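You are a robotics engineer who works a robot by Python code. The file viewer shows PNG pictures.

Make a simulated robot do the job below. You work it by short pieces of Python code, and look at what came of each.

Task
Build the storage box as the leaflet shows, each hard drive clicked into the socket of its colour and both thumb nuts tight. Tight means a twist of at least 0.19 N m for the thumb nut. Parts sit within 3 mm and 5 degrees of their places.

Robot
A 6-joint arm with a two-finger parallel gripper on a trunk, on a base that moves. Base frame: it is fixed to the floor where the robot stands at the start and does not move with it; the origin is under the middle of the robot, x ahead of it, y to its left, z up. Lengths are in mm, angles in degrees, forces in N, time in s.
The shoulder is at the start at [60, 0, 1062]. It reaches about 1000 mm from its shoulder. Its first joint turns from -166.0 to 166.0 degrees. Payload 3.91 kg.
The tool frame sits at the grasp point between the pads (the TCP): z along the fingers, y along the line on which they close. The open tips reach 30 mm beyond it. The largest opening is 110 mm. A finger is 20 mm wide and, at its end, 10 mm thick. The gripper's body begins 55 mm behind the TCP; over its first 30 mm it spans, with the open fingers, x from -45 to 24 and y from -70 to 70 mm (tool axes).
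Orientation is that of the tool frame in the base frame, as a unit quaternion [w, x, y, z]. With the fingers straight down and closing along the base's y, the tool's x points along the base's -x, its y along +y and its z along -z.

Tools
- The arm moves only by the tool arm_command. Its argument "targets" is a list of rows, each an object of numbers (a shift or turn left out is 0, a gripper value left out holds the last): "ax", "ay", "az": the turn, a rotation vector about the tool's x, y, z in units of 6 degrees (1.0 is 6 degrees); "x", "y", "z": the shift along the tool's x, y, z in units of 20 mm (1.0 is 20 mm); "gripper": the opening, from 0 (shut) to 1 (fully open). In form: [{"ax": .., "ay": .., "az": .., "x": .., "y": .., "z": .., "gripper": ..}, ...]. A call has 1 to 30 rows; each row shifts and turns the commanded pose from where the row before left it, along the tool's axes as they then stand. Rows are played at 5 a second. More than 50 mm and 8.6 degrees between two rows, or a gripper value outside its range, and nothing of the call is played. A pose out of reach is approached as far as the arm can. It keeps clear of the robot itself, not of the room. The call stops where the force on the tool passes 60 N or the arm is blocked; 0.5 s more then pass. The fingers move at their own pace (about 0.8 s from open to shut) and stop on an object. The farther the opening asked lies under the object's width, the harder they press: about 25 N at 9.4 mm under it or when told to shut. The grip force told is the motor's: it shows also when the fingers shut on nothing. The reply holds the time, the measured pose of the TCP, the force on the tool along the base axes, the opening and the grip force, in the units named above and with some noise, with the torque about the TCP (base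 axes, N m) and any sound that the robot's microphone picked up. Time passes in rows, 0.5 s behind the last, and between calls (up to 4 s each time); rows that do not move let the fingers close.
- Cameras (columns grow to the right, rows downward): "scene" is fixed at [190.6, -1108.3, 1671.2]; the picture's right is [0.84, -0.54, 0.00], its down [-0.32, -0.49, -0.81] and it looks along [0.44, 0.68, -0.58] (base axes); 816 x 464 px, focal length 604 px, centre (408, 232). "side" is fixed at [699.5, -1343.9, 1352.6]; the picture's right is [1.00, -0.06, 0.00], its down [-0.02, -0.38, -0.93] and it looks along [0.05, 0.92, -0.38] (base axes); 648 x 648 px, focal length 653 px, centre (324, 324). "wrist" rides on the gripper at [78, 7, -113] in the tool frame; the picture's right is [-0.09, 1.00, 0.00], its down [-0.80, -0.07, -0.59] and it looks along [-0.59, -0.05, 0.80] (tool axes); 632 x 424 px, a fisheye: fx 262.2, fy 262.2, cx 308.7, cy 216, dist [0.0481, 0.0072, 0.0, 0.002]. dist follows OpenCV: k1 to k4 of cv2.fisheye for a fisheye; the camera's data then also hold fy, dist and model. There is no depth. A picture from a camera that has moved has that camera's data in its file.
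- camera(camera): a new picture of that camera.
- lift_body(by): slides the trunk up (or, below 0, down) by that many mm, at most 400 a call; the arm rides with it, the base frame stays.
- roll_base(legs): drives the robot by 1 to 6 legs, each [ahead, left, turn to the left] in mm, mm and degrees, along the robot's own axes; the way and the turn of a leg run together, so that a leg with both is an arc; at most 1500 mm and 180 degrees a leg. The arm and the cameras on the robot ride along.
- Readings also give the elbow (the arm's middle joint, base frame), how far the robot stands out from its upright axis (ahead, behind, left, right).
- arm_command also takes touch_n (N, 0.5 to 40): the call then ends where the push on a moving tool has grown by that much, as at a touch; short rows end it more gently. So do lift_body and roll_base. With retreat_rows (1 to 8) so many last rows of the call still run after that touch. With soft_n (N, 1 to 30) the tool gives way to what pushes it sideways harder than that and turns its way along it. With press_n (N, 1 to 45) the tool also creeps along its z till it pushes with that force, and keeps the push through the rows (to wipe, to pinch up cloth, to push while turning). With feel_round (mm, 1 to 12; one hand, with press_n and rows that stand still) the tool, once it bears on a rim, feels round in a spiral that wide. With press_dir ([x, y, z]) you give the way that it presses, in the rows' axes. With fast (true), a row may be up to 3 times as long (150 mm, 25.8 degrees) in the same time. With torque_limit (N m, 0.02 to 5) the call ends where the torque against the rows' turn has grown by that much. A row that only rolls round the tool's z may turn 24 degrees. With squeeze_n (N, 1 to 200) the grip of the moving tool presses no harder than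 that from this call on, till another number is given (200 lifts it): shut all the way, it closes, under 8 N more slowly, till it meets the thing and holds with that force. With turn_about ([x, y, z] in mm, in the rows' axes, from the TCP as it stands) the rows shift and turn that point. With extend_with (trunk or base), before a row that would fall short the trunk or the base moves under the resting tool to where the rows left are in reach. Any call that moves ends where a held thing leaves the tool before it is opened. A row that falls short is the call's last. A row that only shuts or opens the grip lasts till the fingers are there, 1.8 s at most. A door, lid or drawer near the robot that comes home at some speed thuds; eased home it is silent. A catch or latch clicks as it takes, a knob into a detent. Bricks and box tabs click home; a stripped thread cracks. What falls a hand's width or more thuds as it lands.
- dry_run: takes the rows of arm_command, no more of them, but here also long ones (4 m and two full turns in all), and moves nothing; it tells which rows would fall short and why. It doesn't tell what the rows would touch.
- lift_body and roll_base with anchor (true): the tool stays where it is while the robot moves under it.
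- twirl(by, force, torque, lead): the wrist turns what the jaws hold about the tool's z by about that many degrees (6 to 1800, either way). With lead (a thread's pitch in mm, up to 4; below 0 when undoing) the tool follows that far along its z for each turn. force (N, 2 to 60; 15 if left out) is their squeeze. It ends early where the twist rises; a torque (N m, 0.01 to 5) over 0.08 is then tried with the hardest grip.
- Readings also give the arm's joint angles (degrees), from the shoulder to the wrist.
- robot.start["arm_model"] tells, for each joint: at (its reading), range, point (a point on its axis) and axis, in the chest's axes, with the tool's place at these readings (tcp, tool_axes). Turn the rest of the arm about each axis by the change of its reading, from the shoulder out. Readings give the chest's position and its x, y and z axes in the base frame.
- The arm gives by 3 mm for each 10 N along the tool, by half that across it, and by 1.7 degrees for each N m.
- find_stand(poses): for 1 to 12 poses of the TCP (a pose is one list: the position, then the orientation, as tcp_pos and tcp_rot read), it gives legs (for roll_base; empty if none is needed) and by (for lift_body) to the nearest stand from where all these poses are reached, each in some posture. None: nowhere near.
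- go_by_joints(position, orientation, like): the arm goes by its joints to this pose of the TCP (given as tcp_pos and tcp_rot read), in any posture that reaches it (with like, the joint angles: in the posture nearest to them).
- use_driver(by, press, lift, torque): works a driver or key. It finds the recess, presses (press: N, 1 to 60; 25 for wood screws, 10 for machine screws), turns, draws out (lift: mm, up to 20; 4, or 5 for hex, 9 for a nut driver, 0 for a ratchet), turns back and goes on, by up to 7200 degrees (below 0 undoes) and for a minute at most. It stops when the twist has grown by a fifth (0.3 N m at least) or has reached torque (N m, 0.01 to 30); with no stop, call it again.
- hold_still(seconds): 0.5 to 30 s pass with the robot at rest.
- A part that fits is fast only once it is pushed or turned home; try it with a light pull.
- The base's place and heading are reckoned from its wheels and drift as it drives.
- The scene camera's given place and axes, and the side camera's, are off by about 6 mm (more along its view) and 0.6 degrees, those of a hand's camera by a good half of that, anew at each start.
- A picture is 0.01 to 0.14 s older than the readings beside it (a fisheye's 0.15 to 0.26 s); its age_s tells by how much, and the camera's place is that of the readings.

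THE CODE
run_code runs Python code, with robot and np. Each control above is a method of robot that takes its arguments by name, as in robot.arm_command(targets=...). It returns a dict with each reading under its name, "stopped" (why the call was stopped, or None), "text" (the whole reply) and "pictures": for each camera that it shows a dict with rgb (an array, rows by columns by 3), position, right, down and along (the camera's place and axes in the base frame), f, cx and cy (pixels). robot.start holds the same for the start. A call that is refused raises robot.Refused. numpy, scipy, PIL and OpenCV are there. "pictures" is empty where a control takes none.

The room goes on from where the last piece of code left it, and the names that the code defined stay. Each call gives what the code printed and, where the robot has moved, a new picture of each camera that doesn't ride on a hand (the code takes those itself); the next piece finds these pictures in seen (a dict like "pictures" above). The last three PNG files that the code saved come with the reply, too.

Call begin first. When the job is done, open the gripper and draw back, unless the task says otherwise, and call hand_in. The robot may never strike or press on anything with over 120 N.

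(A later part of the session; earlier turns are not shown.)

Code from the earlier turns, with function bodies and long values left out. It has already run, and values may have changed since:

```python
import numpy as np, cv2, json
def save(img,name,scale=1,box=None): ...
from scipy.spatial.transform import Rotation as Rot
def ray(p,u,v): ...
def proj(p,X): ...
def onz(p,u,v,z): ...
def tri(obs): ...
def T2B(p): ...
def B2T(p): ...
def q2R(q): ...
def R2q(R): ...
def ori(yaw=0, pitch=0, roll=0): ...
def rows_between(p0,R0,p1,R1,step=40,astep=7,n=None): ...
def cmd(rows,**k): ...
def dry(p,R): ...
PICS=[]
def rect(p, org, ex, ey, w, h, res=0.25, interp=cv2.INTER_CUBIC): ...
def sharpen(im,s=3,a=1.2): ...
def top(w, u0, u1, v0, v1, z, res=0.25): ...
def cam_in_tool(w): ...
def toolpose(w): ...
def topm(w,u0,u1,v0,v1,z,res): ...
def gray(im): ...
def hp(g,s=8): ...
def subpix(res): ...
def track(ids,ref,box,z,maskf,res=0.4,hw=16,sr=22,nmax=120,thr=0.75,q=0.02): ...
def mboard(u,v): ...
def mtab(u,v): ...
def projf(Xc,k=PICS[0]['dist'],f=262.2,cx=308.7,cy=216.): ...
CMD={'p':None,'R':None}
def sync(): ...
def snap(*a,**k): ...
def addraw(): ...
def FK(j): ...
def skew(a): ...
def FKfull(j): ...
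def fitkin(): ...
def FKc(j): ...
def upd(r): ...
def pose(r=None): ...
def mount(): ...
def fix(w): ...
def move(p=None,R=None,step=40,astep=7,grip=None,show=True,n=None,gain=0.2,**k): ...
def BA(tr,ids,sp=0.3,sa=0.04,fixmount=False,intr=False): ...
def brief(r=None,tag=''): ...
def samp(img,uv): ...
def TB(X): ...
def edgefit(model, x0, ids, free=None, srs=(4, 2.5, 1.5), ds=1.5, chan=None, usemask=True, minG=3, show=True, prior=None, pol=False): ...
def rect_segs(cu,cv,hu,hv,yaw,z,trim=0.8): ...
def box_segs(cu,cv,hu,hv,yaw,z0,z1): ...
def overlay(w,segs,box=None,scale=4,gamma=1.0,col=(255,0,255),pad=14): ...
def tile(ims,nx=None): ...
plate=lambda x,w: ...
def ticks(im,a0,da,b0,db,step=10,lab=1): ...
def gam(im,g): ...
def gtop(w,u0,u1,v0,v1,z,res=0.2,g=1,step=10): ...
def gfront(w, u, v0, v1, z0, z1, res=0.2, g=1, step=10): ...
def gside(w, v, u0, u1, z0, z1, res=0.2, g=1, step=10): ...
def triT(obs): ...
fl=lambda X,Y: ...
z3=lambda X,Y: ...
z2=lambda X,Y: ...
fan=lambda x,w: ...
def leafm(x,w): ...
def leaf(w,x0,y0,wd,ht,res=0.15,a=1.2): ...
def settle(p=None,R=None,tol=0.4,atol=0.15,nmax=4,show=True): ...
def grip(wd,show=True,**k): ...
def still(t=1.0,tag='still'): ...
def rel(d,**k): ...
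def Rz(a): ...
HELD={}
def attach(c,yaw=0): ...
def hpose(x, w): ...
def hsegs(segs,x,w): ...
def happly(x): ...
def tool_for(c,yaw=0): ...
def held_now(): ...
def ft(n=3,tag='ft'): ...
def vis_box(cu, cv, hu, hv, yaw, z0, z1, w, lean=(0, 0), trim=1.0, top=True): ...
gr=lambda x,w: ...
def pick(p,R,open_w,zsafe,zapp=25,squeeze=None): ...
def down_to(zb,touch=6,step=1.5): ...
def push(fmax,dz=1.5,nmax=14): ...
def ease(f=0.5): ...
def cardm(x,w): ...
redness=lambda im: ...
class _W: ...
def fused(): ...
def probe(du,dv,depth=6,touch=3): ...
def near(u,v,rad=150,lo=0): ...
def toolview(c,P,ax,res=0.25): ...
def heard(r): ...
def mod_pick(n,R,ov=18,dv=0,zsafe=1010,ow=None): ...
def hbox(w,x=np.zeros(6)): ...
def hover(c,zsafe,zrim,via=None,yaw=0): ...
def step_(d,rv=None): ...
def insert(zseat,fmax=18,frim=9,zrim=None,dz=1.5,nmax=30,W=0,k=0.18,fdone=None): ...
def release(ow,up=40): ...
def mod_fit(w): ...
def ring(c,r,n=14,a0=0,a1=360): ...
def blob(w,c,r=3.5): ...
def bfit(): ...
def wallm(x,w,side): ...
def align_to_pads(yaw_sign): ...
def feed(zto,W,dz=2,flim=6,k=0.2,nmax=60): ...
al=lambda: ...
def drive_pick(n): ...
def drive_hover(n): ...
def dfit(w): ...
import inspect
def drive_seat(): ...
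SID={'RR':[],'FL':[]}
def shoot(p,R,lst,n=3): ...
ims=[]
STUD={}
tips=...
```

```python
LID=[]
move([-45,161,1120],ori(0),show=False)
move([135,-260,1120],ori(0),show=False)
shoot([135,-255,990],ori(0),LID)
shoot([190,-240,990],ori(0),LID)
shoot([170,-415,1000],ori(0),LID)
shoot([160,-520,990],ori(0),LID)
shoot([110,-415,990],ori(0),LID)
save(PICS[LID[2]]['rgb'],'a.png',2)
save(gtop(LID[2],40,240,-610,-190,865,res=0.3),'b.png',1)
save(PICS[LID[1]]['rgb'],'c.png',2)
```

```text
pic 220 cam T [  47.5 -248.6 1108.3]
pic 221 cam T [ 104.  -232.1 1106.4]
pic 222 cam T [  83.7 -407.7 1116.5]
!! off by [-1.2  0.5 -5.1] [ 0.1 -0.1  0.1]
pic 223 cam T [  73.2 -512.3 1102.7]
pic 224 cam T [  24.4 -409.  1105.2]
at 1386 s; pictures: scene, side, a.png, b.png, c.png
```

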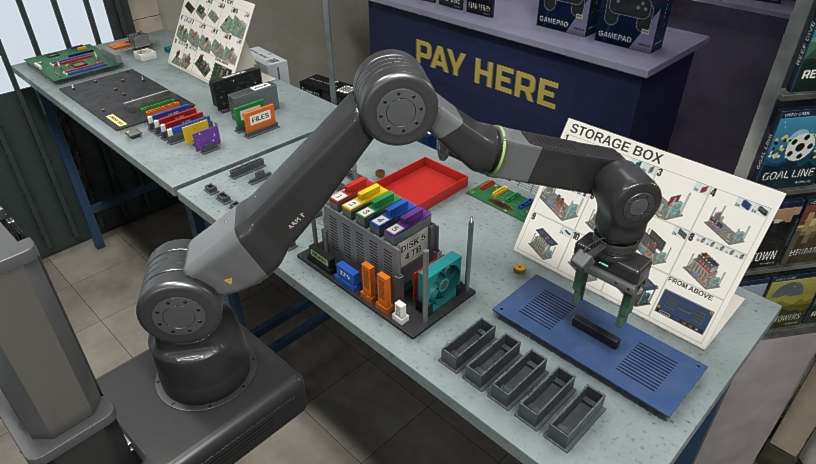

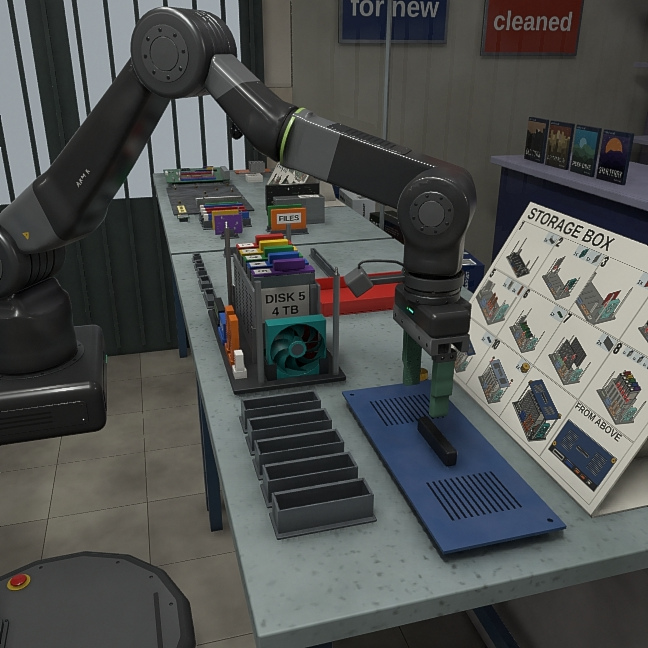

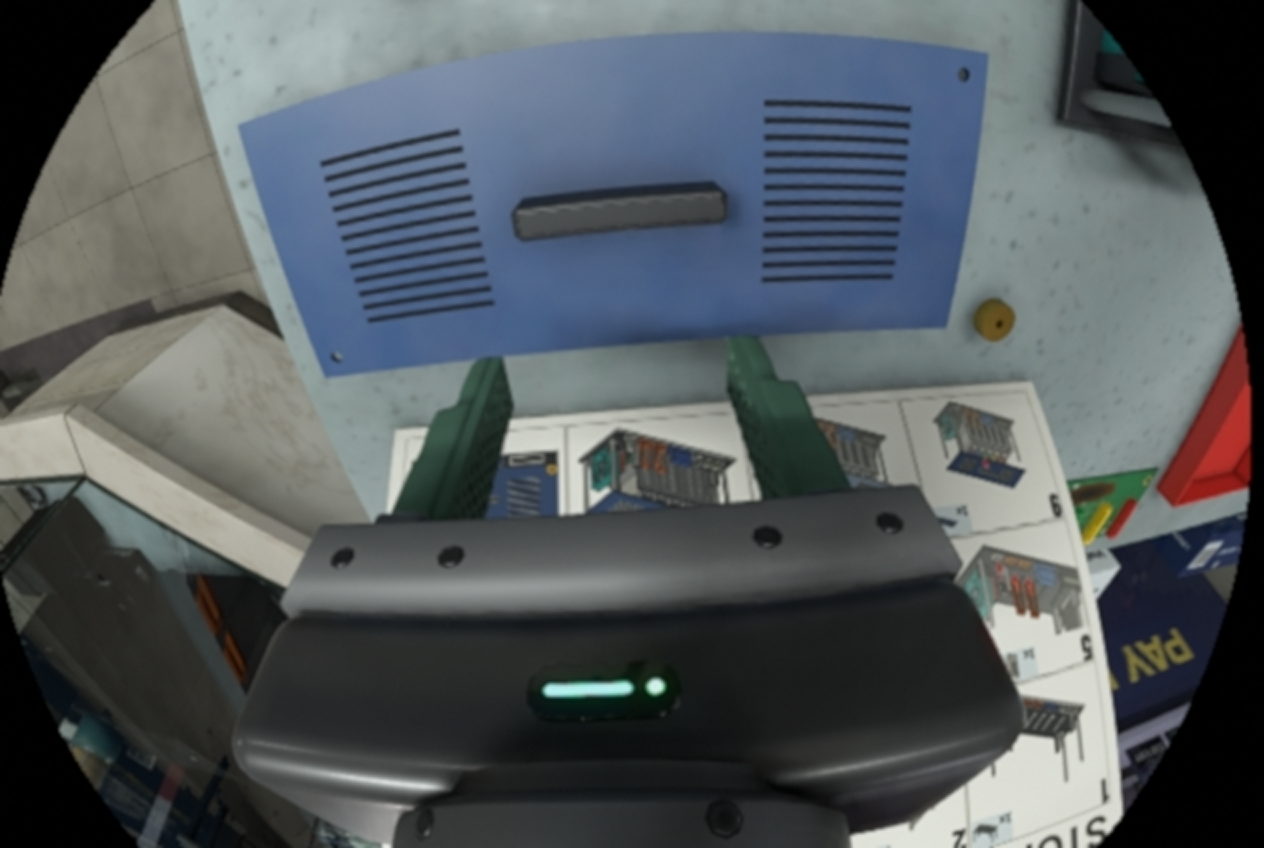

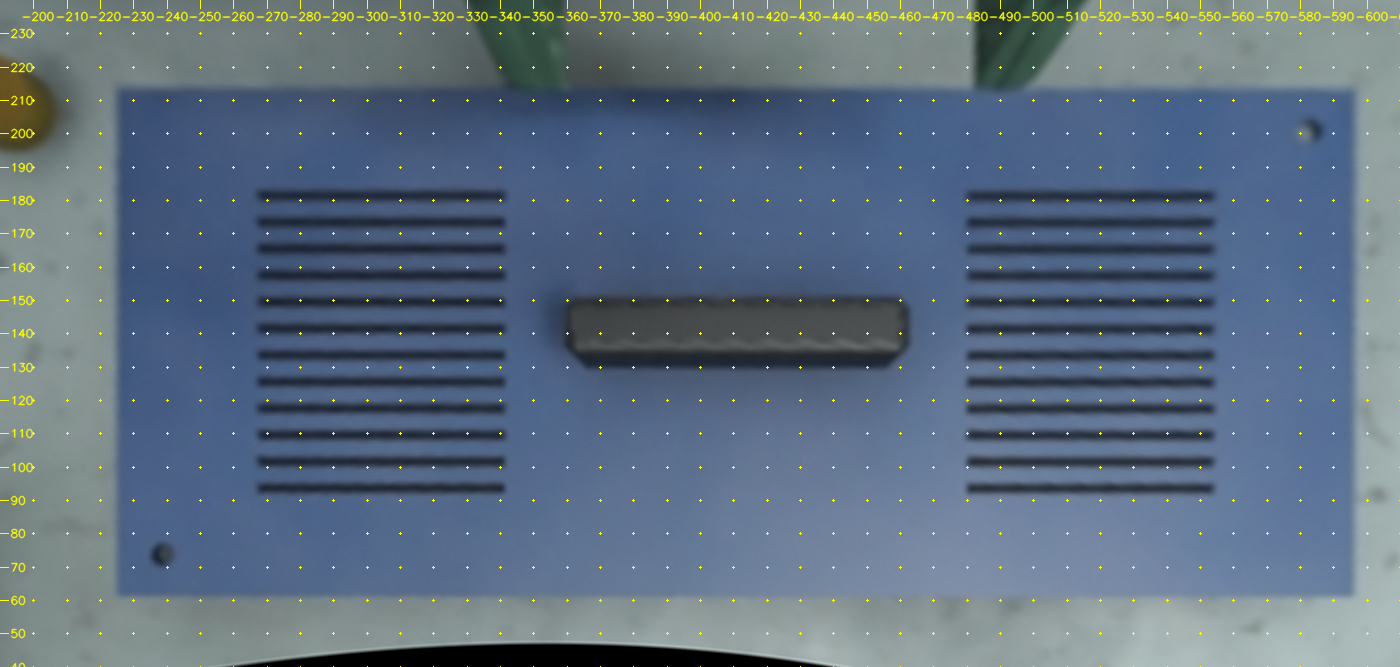

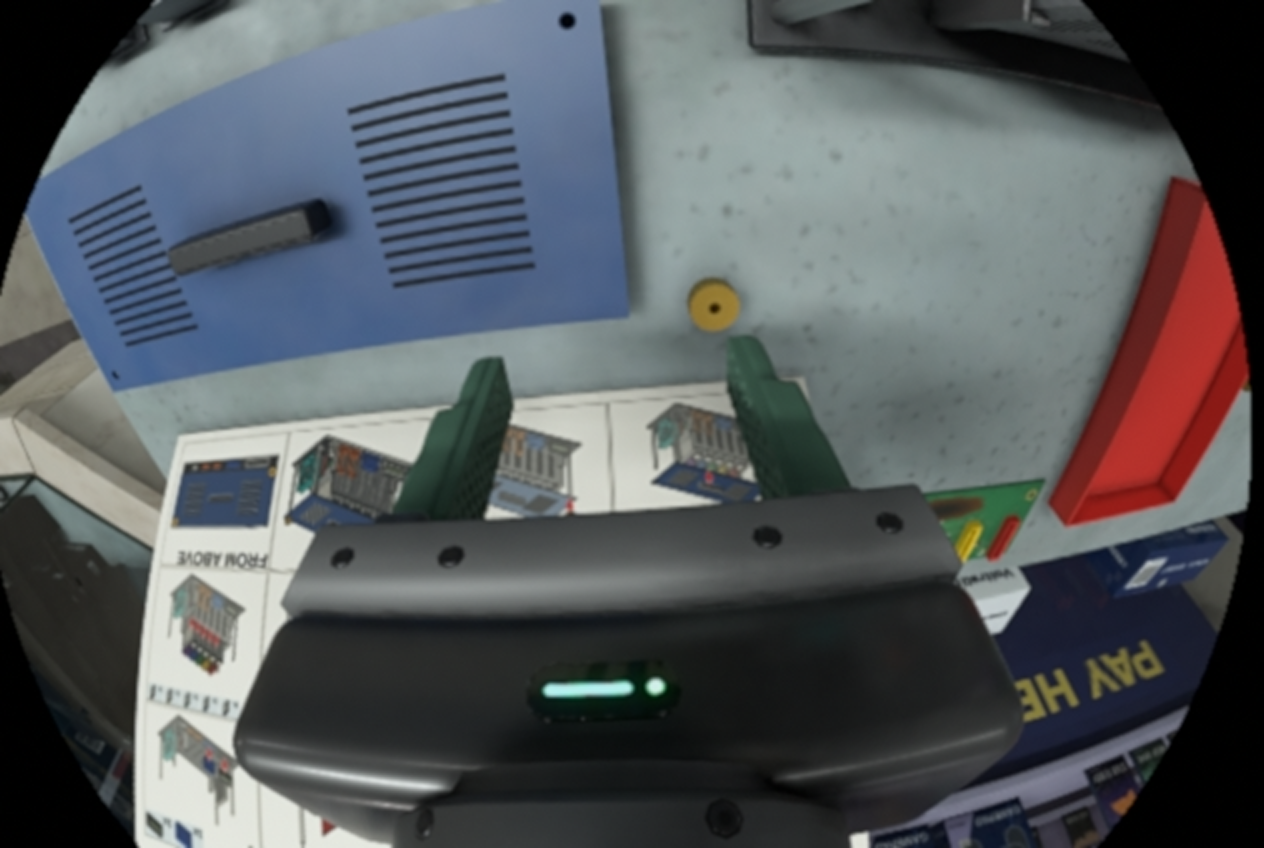

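```python
def rs(c,a,b,yaw,trim=3):
    R=Rz(yaw); c=np.asarray(c,float)
    P=lambda x,y: c+R@np.array([x,y,0.])
    return [(P(-a,-b+trim),P(-a,b-trim)),(P(a,-b+trim),P(a,b-trim)),(P(-a+trim,-b),P(a-trim,-b)),(P(-a+trim,b),P(a-trim,b))]
def slots(x,w):
    R=Rz(x[3]); c=np.array(x[:3]); out=[]
    P=lambda a,b: c+R@np.array([a,b,0.])
    for s in (-1,1):
        for k in range(12):
            u=(k-5.5)*x[4]
            for d in (-1,1): out.append((P(u+d*x[5],s*70),P(u+d*x[5],s*130)))
    return out
xl=edgefit(lambda x,w:rs(x[:3],x[4],x[5],x[3]),[134.5,-410.5,879,0,72,175],LID,srs=(4,2.5,1.5),ds=3)
for i in LID: edgefit(lambda x,w:rs(x[:3],x[4],x[5],x[3]),xl,[i],free=[0,1,3],srs=(2,1.5),ds=3)
save(tile([overlay(PICS[i],rs(xl[:3],xl[4],xl[5],xl[3]),box=(0,0,632,250),scale=1.5) for i in LID[:4]],2),'a.png',1)
save(np.vstack([gtop(LID[i],50,220,-600,-220,xl[2],res=0.3) for i in (2,4)]),'b.png',1)
```

```text
fit [ 134.64 -410.13  877.8    -0.05   72.53  175.55] n 1412 med 0.25
fit [ 134.54 -410.52  877.8     0.     72.53  175.55] n 289 med 0.13
fit [ 135.43 -410.19  877.8     0.01   72.53  175.55] n 272 med 0.13
fit [ 134.67 -409.82  877.8    -0.05   72.53  175.55] n 301 med 0.12
fit [ 134.7  -410.12  877.8    -0.07   72.53  175.55] n 296 med 0.11
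fit [ 134.14 -409.59  877.8     0.03   72.53  175.55] n 261 med 0.13
at 1386 s; pictures: a.png, b.png
```

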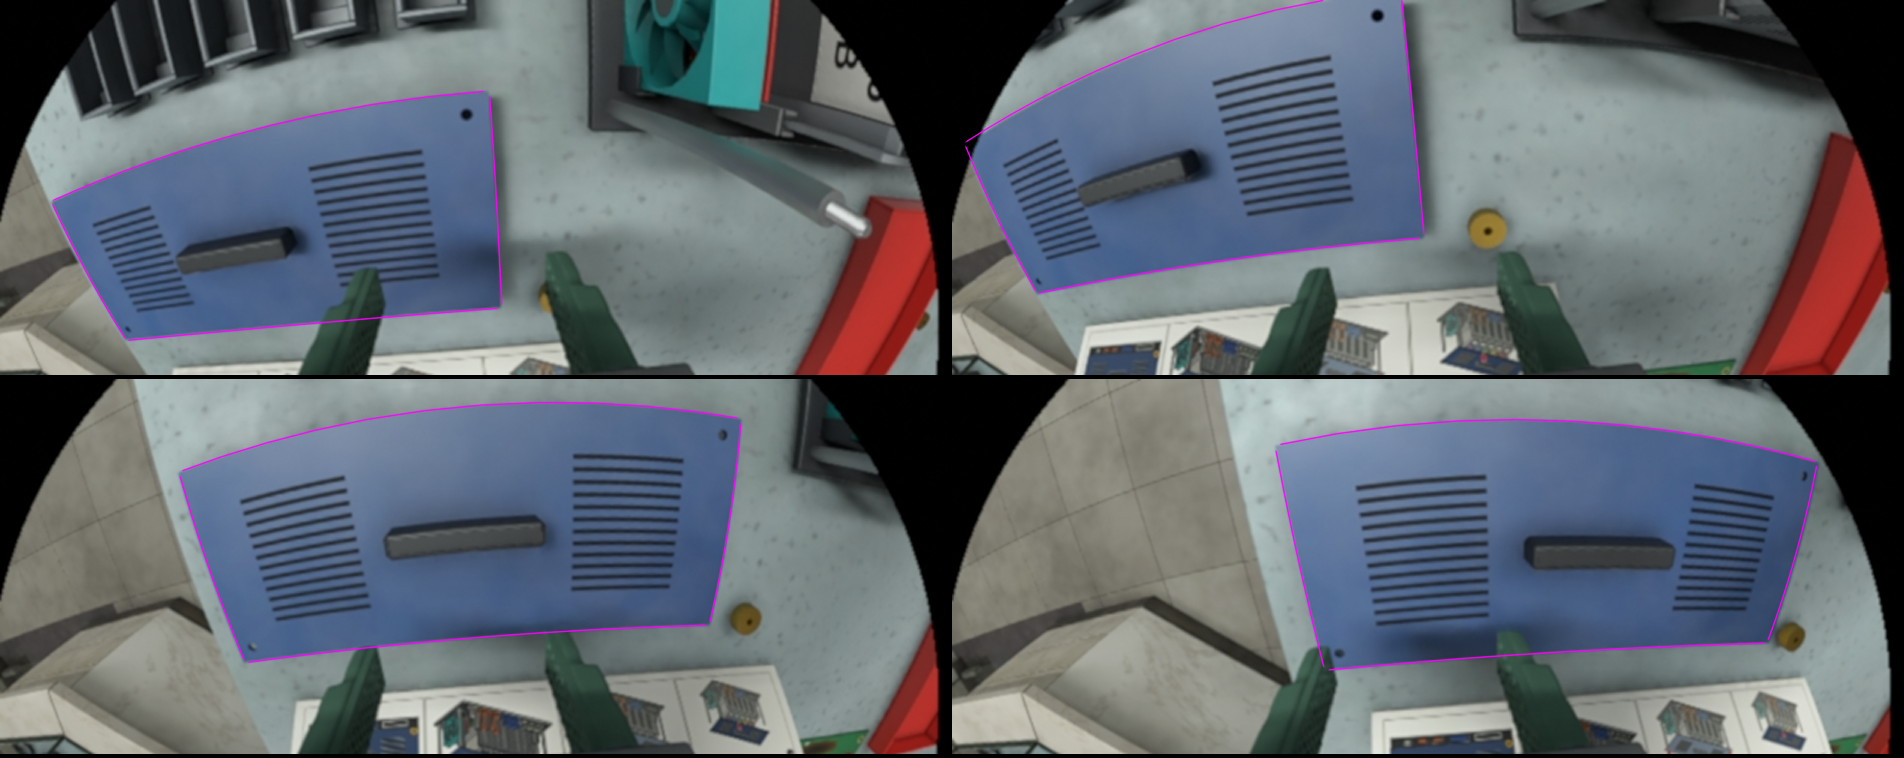

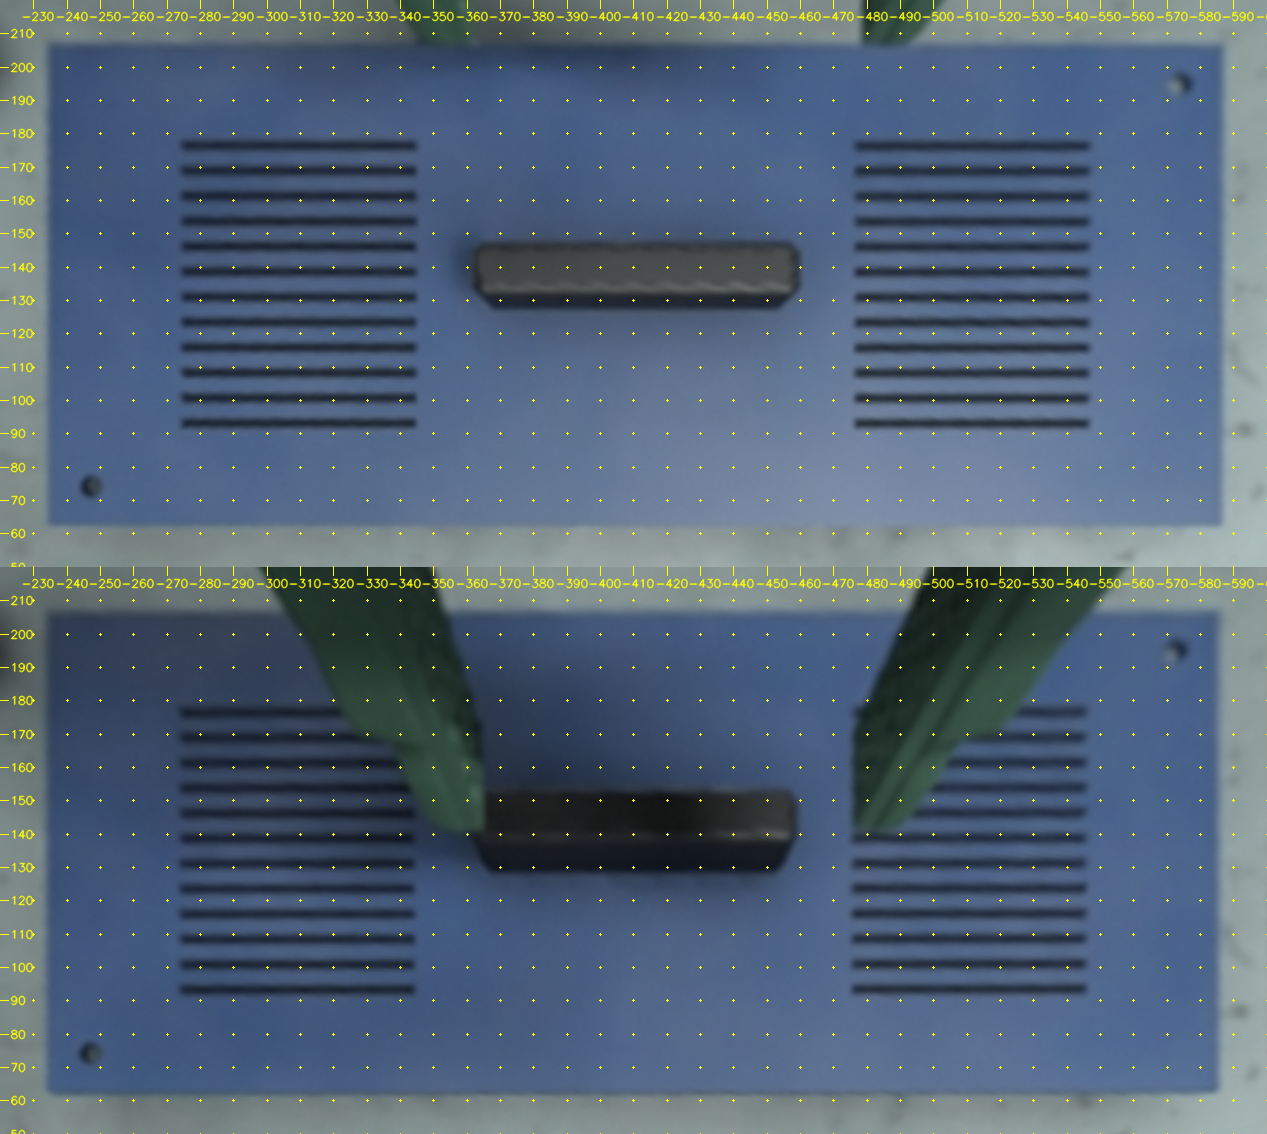

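```python
xh=edgefit(lambda x,w:rs(x[:3],x[4],x[5],x[3],trim=3),[134.7,-410.1,897,0,7,45],LID,srs=(2.5,1.5),ds=1)
xa=edgefit(lambda x,w:ring(x[:3],x[3]),[74.7,-247.8,878.3,3.2],LID[:3],srs=(1.5,1),ds=0.5)
xb=edgefit(lambda x,w:ring(x[:3],x[3]),[194.7,-572.3,878.3,3.2],[LID[2],LID[3],LID[4]],free=[0,1,3],srs=(1.5,1),ds=0.5)
save(tile([overlay(PICS[i],rs(xh[:3],xh[4],xh[5],xh[3],0),scale=4) for i in LID],2),'a.png',1)
save(seen['side']['rgb'][360:580,320:600],'b.png',5)
```

```text
fit [ 136.29 -410.62  894.57    0.08    6.99   45.69] n 835 med 0.15
fit [  74.6  -247.88  878.47    2.97] n 88 med 0.17
fit [ 194.82 -572.78  878.3     3.02] n 45 med 0.07
at 1386 s; pictures: a.png, b.png
```

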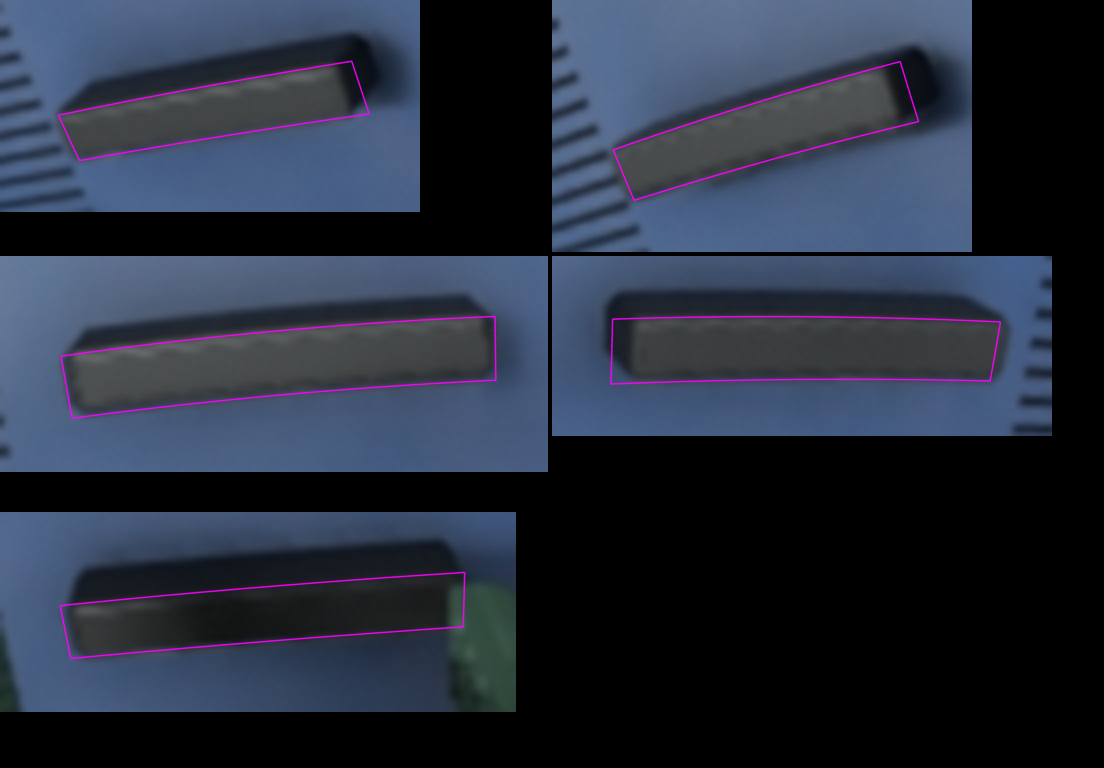

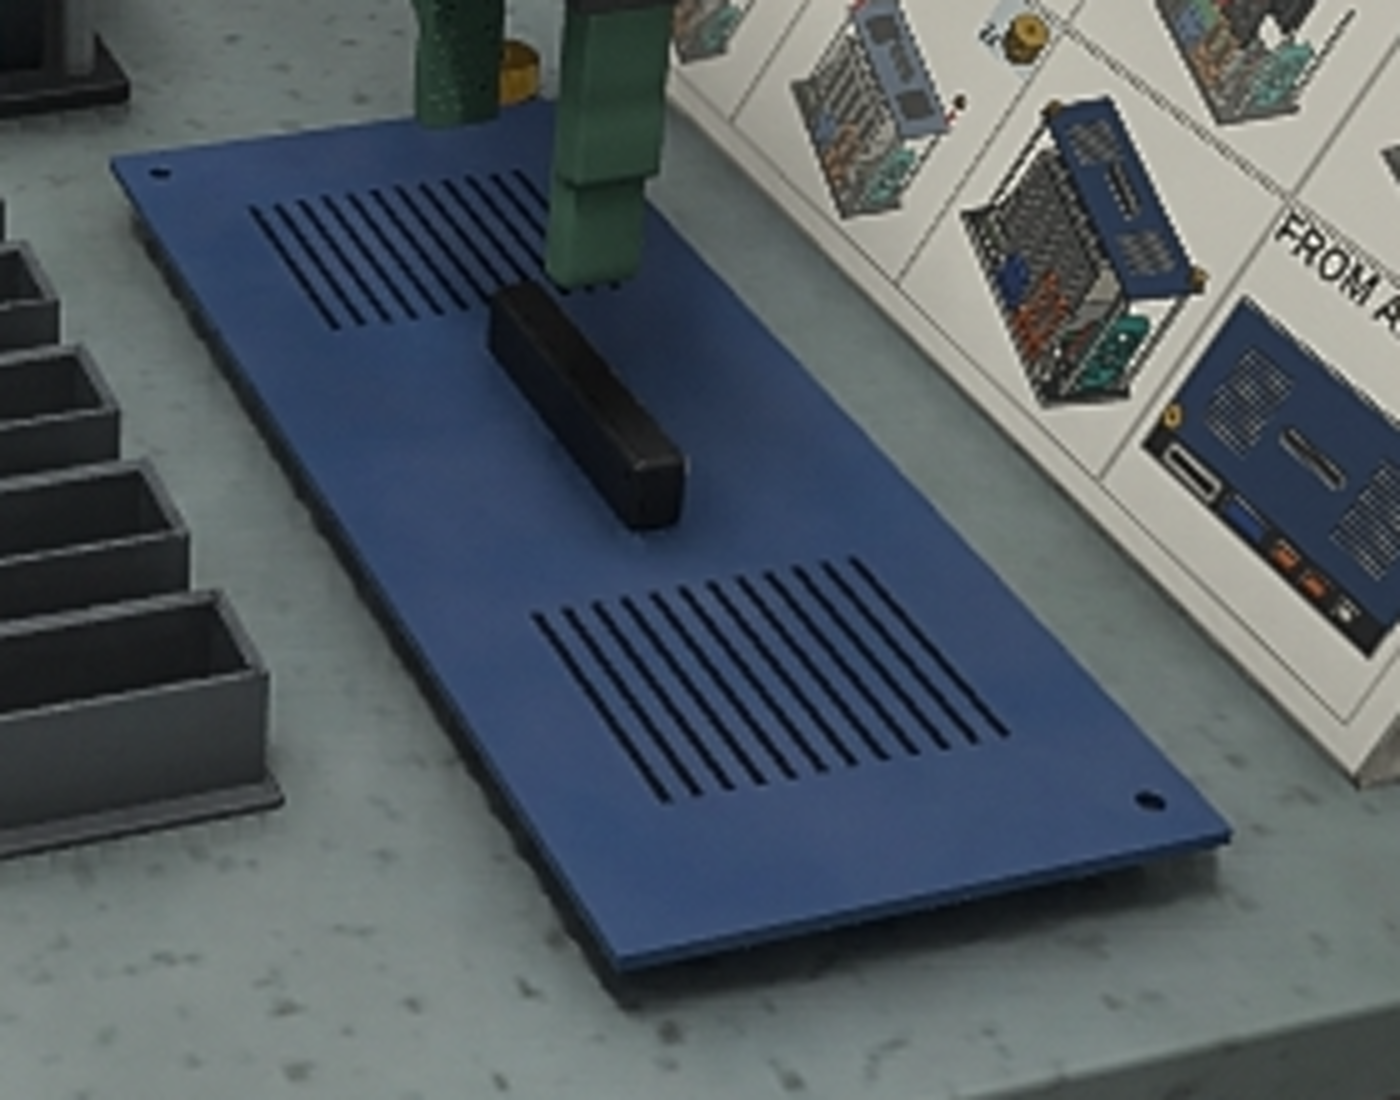

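```python
ok=pick([134.7,-410.3,911.5],ori(0),108,975,zapp=25)
print(ok)
w=PICS[max(PICS)] if isinstance(PICS,dict) else PICS[-1]
save(w['rgb'],'a.png',2)
def lidsegs(x=None):
    return rs([0,0,0],72.3,175.2,0,trim=3)
xl2=edgefit(lambda x,w:rs(x[:3],72.3,175.2,x[3]),[134.7,-410.1,878.4,0],[w['id']],srs=(3,2,1.5),ds=3)
save(overlay(w,rs(xl2[:3],72.3,175.2,xl2[3]),box=(0,0,632,424),scale=2),'b.png',1)
```

```text
settled 0 t=1390 p [ 134.9 -410.3  911.9] ypr [0.  0.1 0.1] F [ 0.   0.5 -0.8] M [0.02 0.03 0.02] w 108.4 gf 0.0 
grip t=1392 p [ 135.3 -410.5  911.8] ypr [0.  0.  0.1] F [-0.3  0.3  0.1] M [ 0.08 -0.17  0.09] w 89.8 gf 24.5 
still t=1392 p [ 134.6 -410.5  911.3] ypr [-0.  -0.1  0.1] F [-0.3  0.1  1. ] M [-0.14 -0.01 -0.07] w 89.8 gf 24.5 
pic 226 cam T [  49.7 -402.9 1028.7]
True
fit [ 134.39 -409.89  878.82   -0.26] n 214 med 0.0
at 1393 s; pictures: scene, side, a.png, b.png
```

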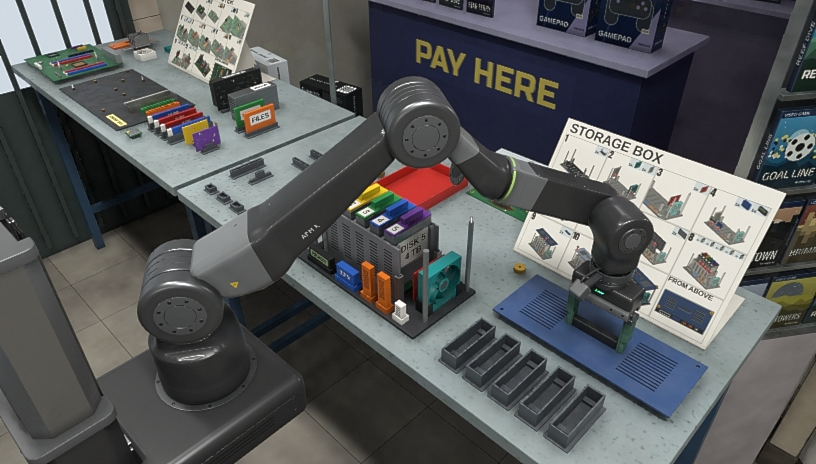

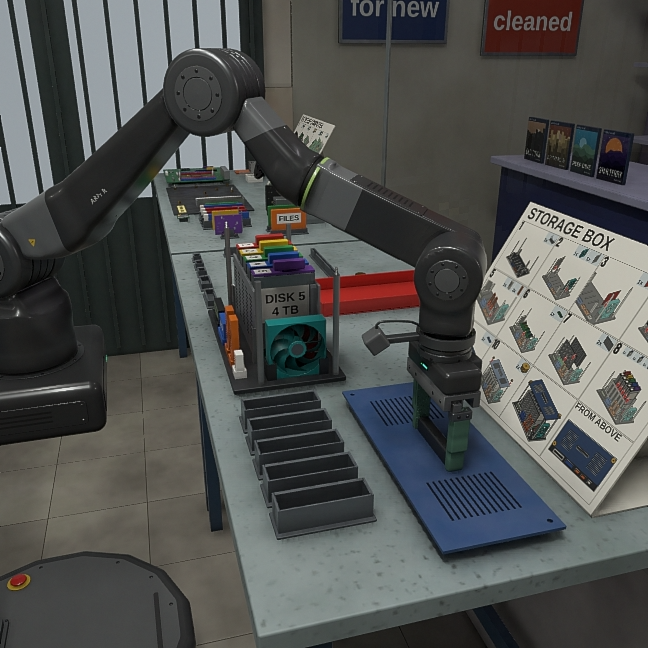

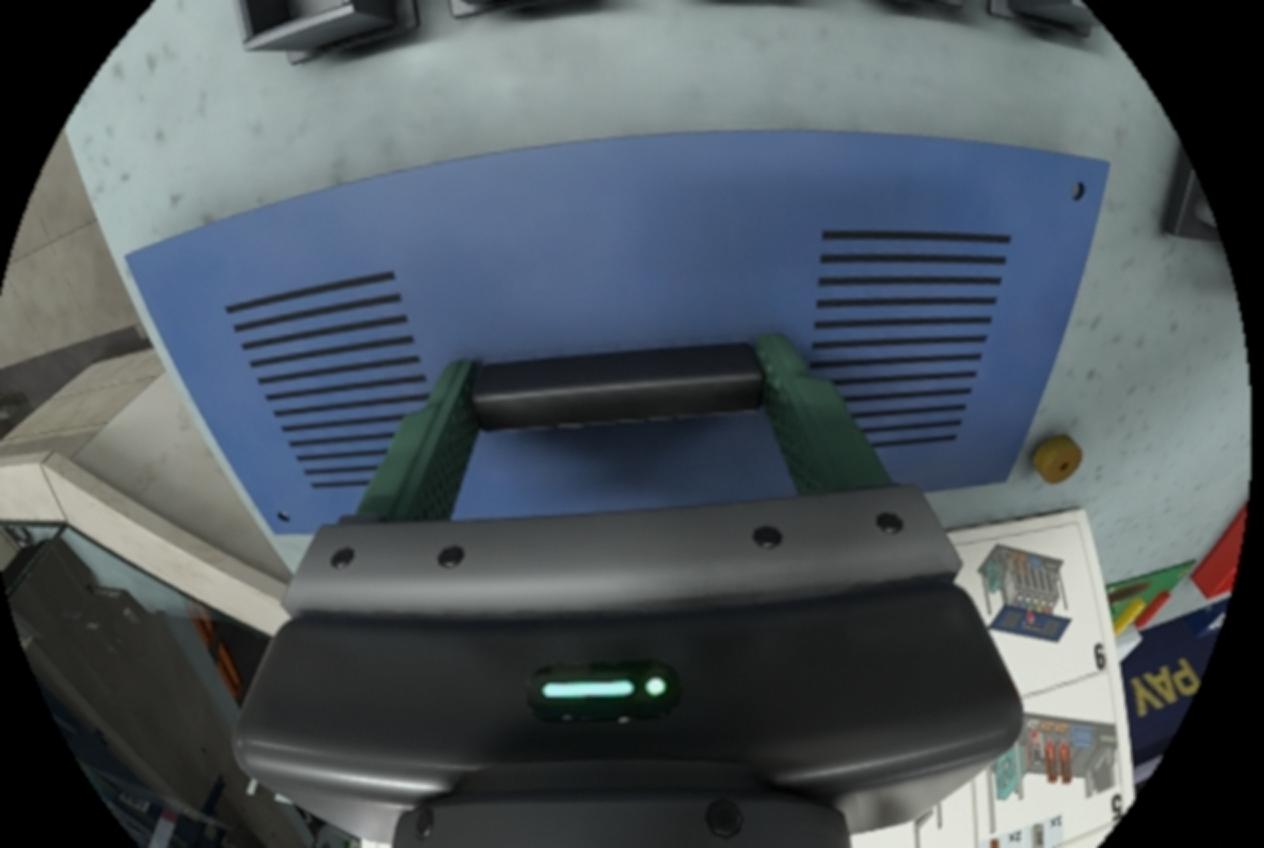

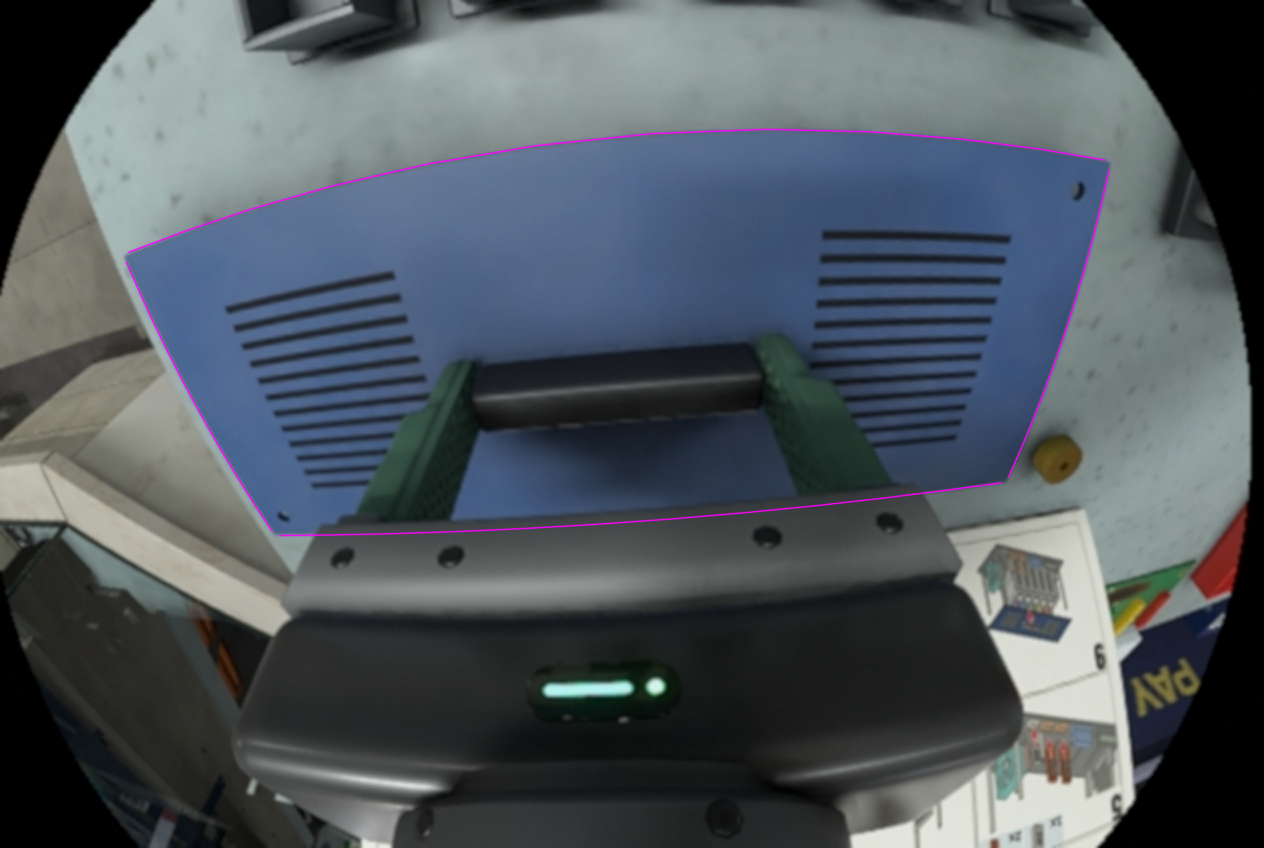

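```python
attach([134.5,-410.0,878.6],-0.15)
r=rel([0,0,8],step=1.5,show=False,gain=0); F=still()
r=rel([0,0,32],step=3,touch_n=8,show=False)
F=still(); HELD['W']=-F[2]
w=snap(n=3)
LS=[([-72,-170,-0.3],[-72,170,-0.3]),([-69,-175,0],[69,-175,0]),([-69,175,0],[69,175,0]),([72,160,0],[72,173,0]),([72,-173,0],[72,-165,0])]
def slot_segs(pitch=7.55,hw=1.25,v0=66,v1=136):
    out=[]
    for s in (-1,1):
        for k in range(12):
            u=(k-5.5)*pitch
            a=v0+2 if k<4 else 112
            for d in (-1,1): out.append(([u+d*hw,s*a,0],[u+d*hw,s*(v1-2),0]))
    return out
def lmodel(x,w): return hsegs(LS+slot_segs(x[6],x[7]),x[:6],w)
xx=edgefit(lmodel,[0,0,0,0,0,0,7.55,1.25],[w['id']],usemask=False,srs=(1.2,1,0.8),ds=2)
save(overlay(w,lmodel(xx,w)+hsegs(ring([-60,162,0],3)+ring([60,-162,0],3),xx[:6],w),box=(40,40,590,290),scale=3),'a.png',1)
print(HELD)
```

```text
still t=1395 p [ 135.6 -409.7  919.5] ypr [-0.1 -0.2  0.1] F [-0.2 -0.  -3.3] M [ 0.02 -0.01 -0.03] w 89.8 gf 24.8 
still t=1399 p [ 134.6 -409.1  951.7] ypr [-0.1 -0.2  0.1] F [ 0.  -0.1 -3.7] M [-0.01  0.01 -0.02] w 89.8 gf 25.2 
pic 227 cam T [  49.9 -401.8 1069.2]
fit [-0.4  -0.5   0.95  0.19 -0.41 -0.06  7.47  1.31] n 1188 med 0.06
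{'c': array([-0.01,  0.41, 32.75]), 'R': array([[-1.,  0.,  0.],
       [ 0.,  1.,  0.],
       [-0.,  0., -1.]]), 'dim': (50.7, 13, 133), 'F0': array([0., 0., 0.]), 'W': np.float64(3.69)}
at 1400 s; pictures: scene, side, a.png
```

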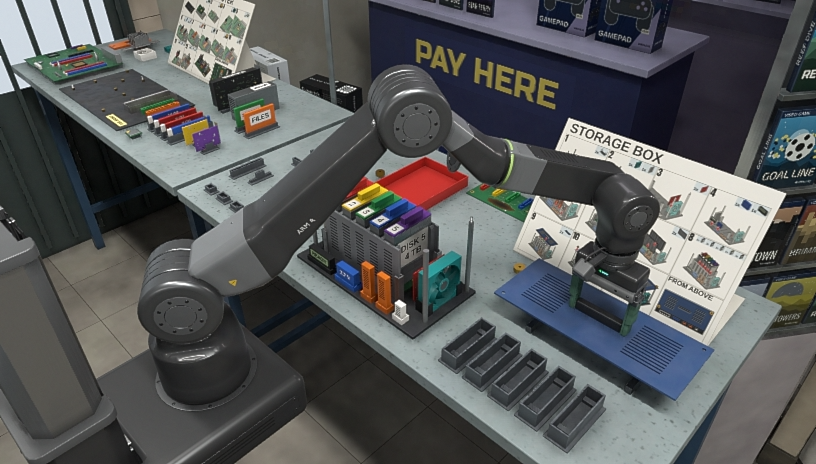

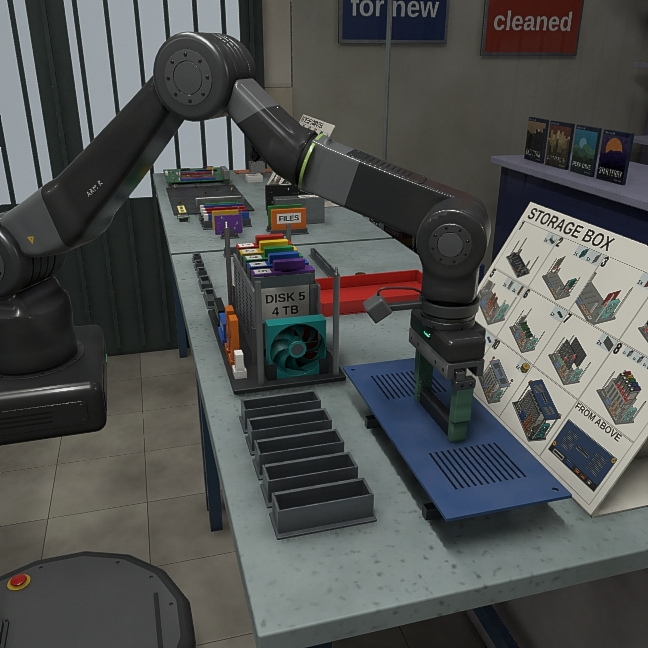

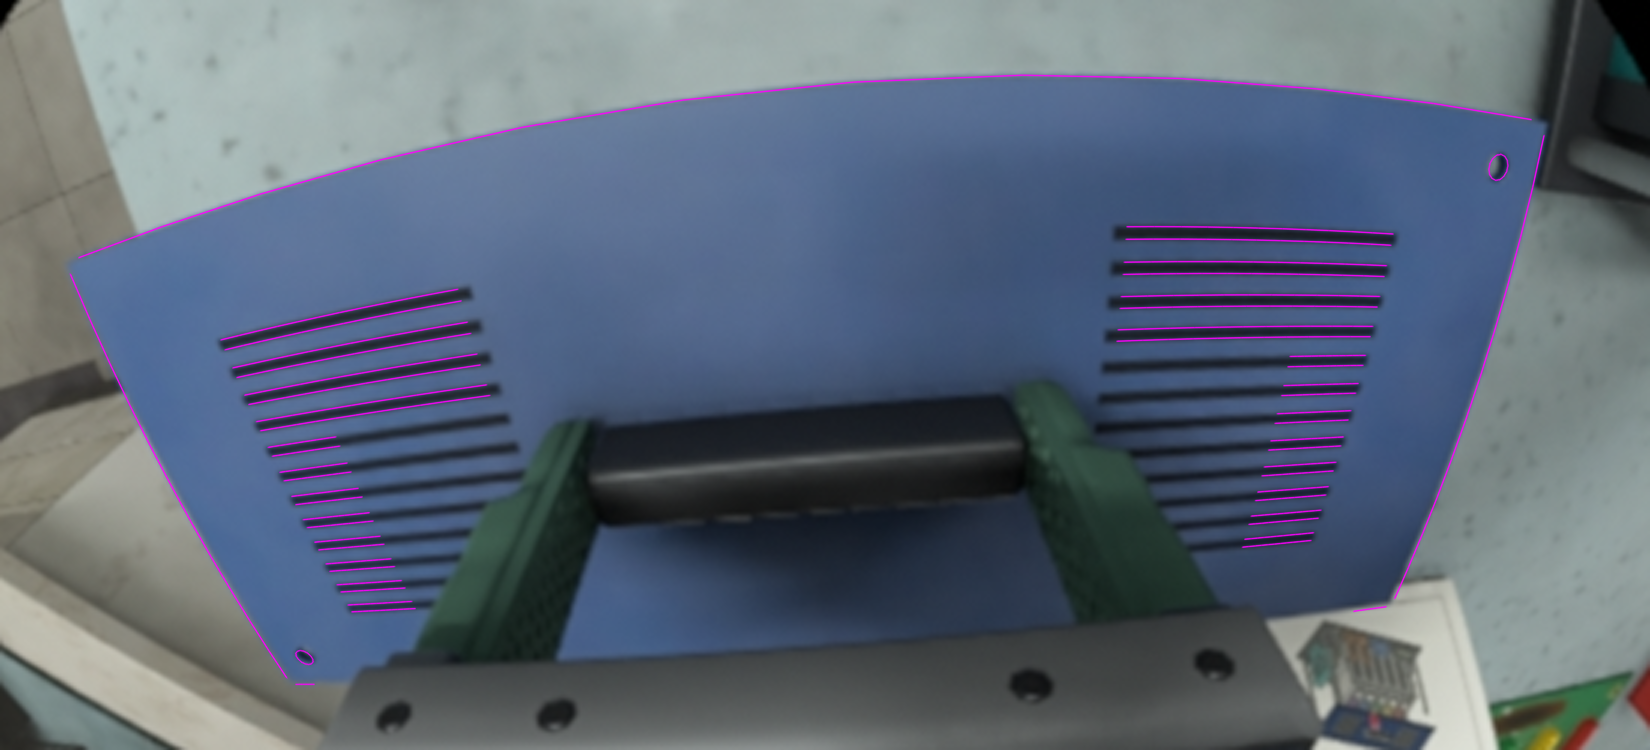

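```python
LS[0]=([-72,-170,-3],[-72,170,-3])
for i in (225,226,227):
    xx=edgefit(lmodel,[0,0,0,0,0,0,7.5,1.3],[i],free=[0,1,2,3,4,5,7],usemask=False,srs=(1.2,1,0.8),ds=2)
    c,R=hpose(xx[:6],PICS[i]); print(i,c.round(2),np.degrees(Rot.from_matrix(R).as_rotvec()).round(2))
move([CMD['p'][0],CMD['p'][1],1130],step=12,show=False)
p,R=tool_for([15,0.25,1095],0); move(p,R,step=15,show=False)
settle(p,R,nmax=2)
w=snap(n=3)
xx=edgefit(lmodel,[0,0,0,0,0,0,7.5,1.3],[w['id']],free=[0,1,2,3,4,5,7],usemask=False,srs=(1.2,1,0.8),ds=2)
save(w['rgb'],'a.png',2)
```

```text
fit [-0.22 -0.17  0.29  0.17  0.08 -0.07  7.5   1.32] n 1183 med 0.06
225 [ 134.76 -409.96  879.42] [ 0.14 -0.14  0.04]
fit [ 0.01 -0.53  0.56  0.15 -0.06 -0.06  7.5   1.32] n 1186 med 0.06
226 [ 134.54 -410.44  879.16] [ 0.15 -0.06 -0.21]
fit [-0.01 -0.43  0.63  0.17 -0.09 -0.07  7.5   1.32] n 1190 med 0.06
227 [ 134.53 -408.92  919.6 ] [ 0.22 -0.02 -0.12]
settled 1 t=1411 p [  15.9    0.6 1127.5] ypr [-0.  -0.2  0.1] F [ 0.5 -0.2 -3.2] M [ 0.04  0.03 -0.01] w 89.8 gf 24.7 
pic 228 cam T [ -68.9    7.8 1244.8]
fit [ 0.02 -0.39  0.54  0.16 -0.16 -0.08  7.5   1.32] n 1182 med 0.06
at 1412 s; pictures: scene, side, a.png
```

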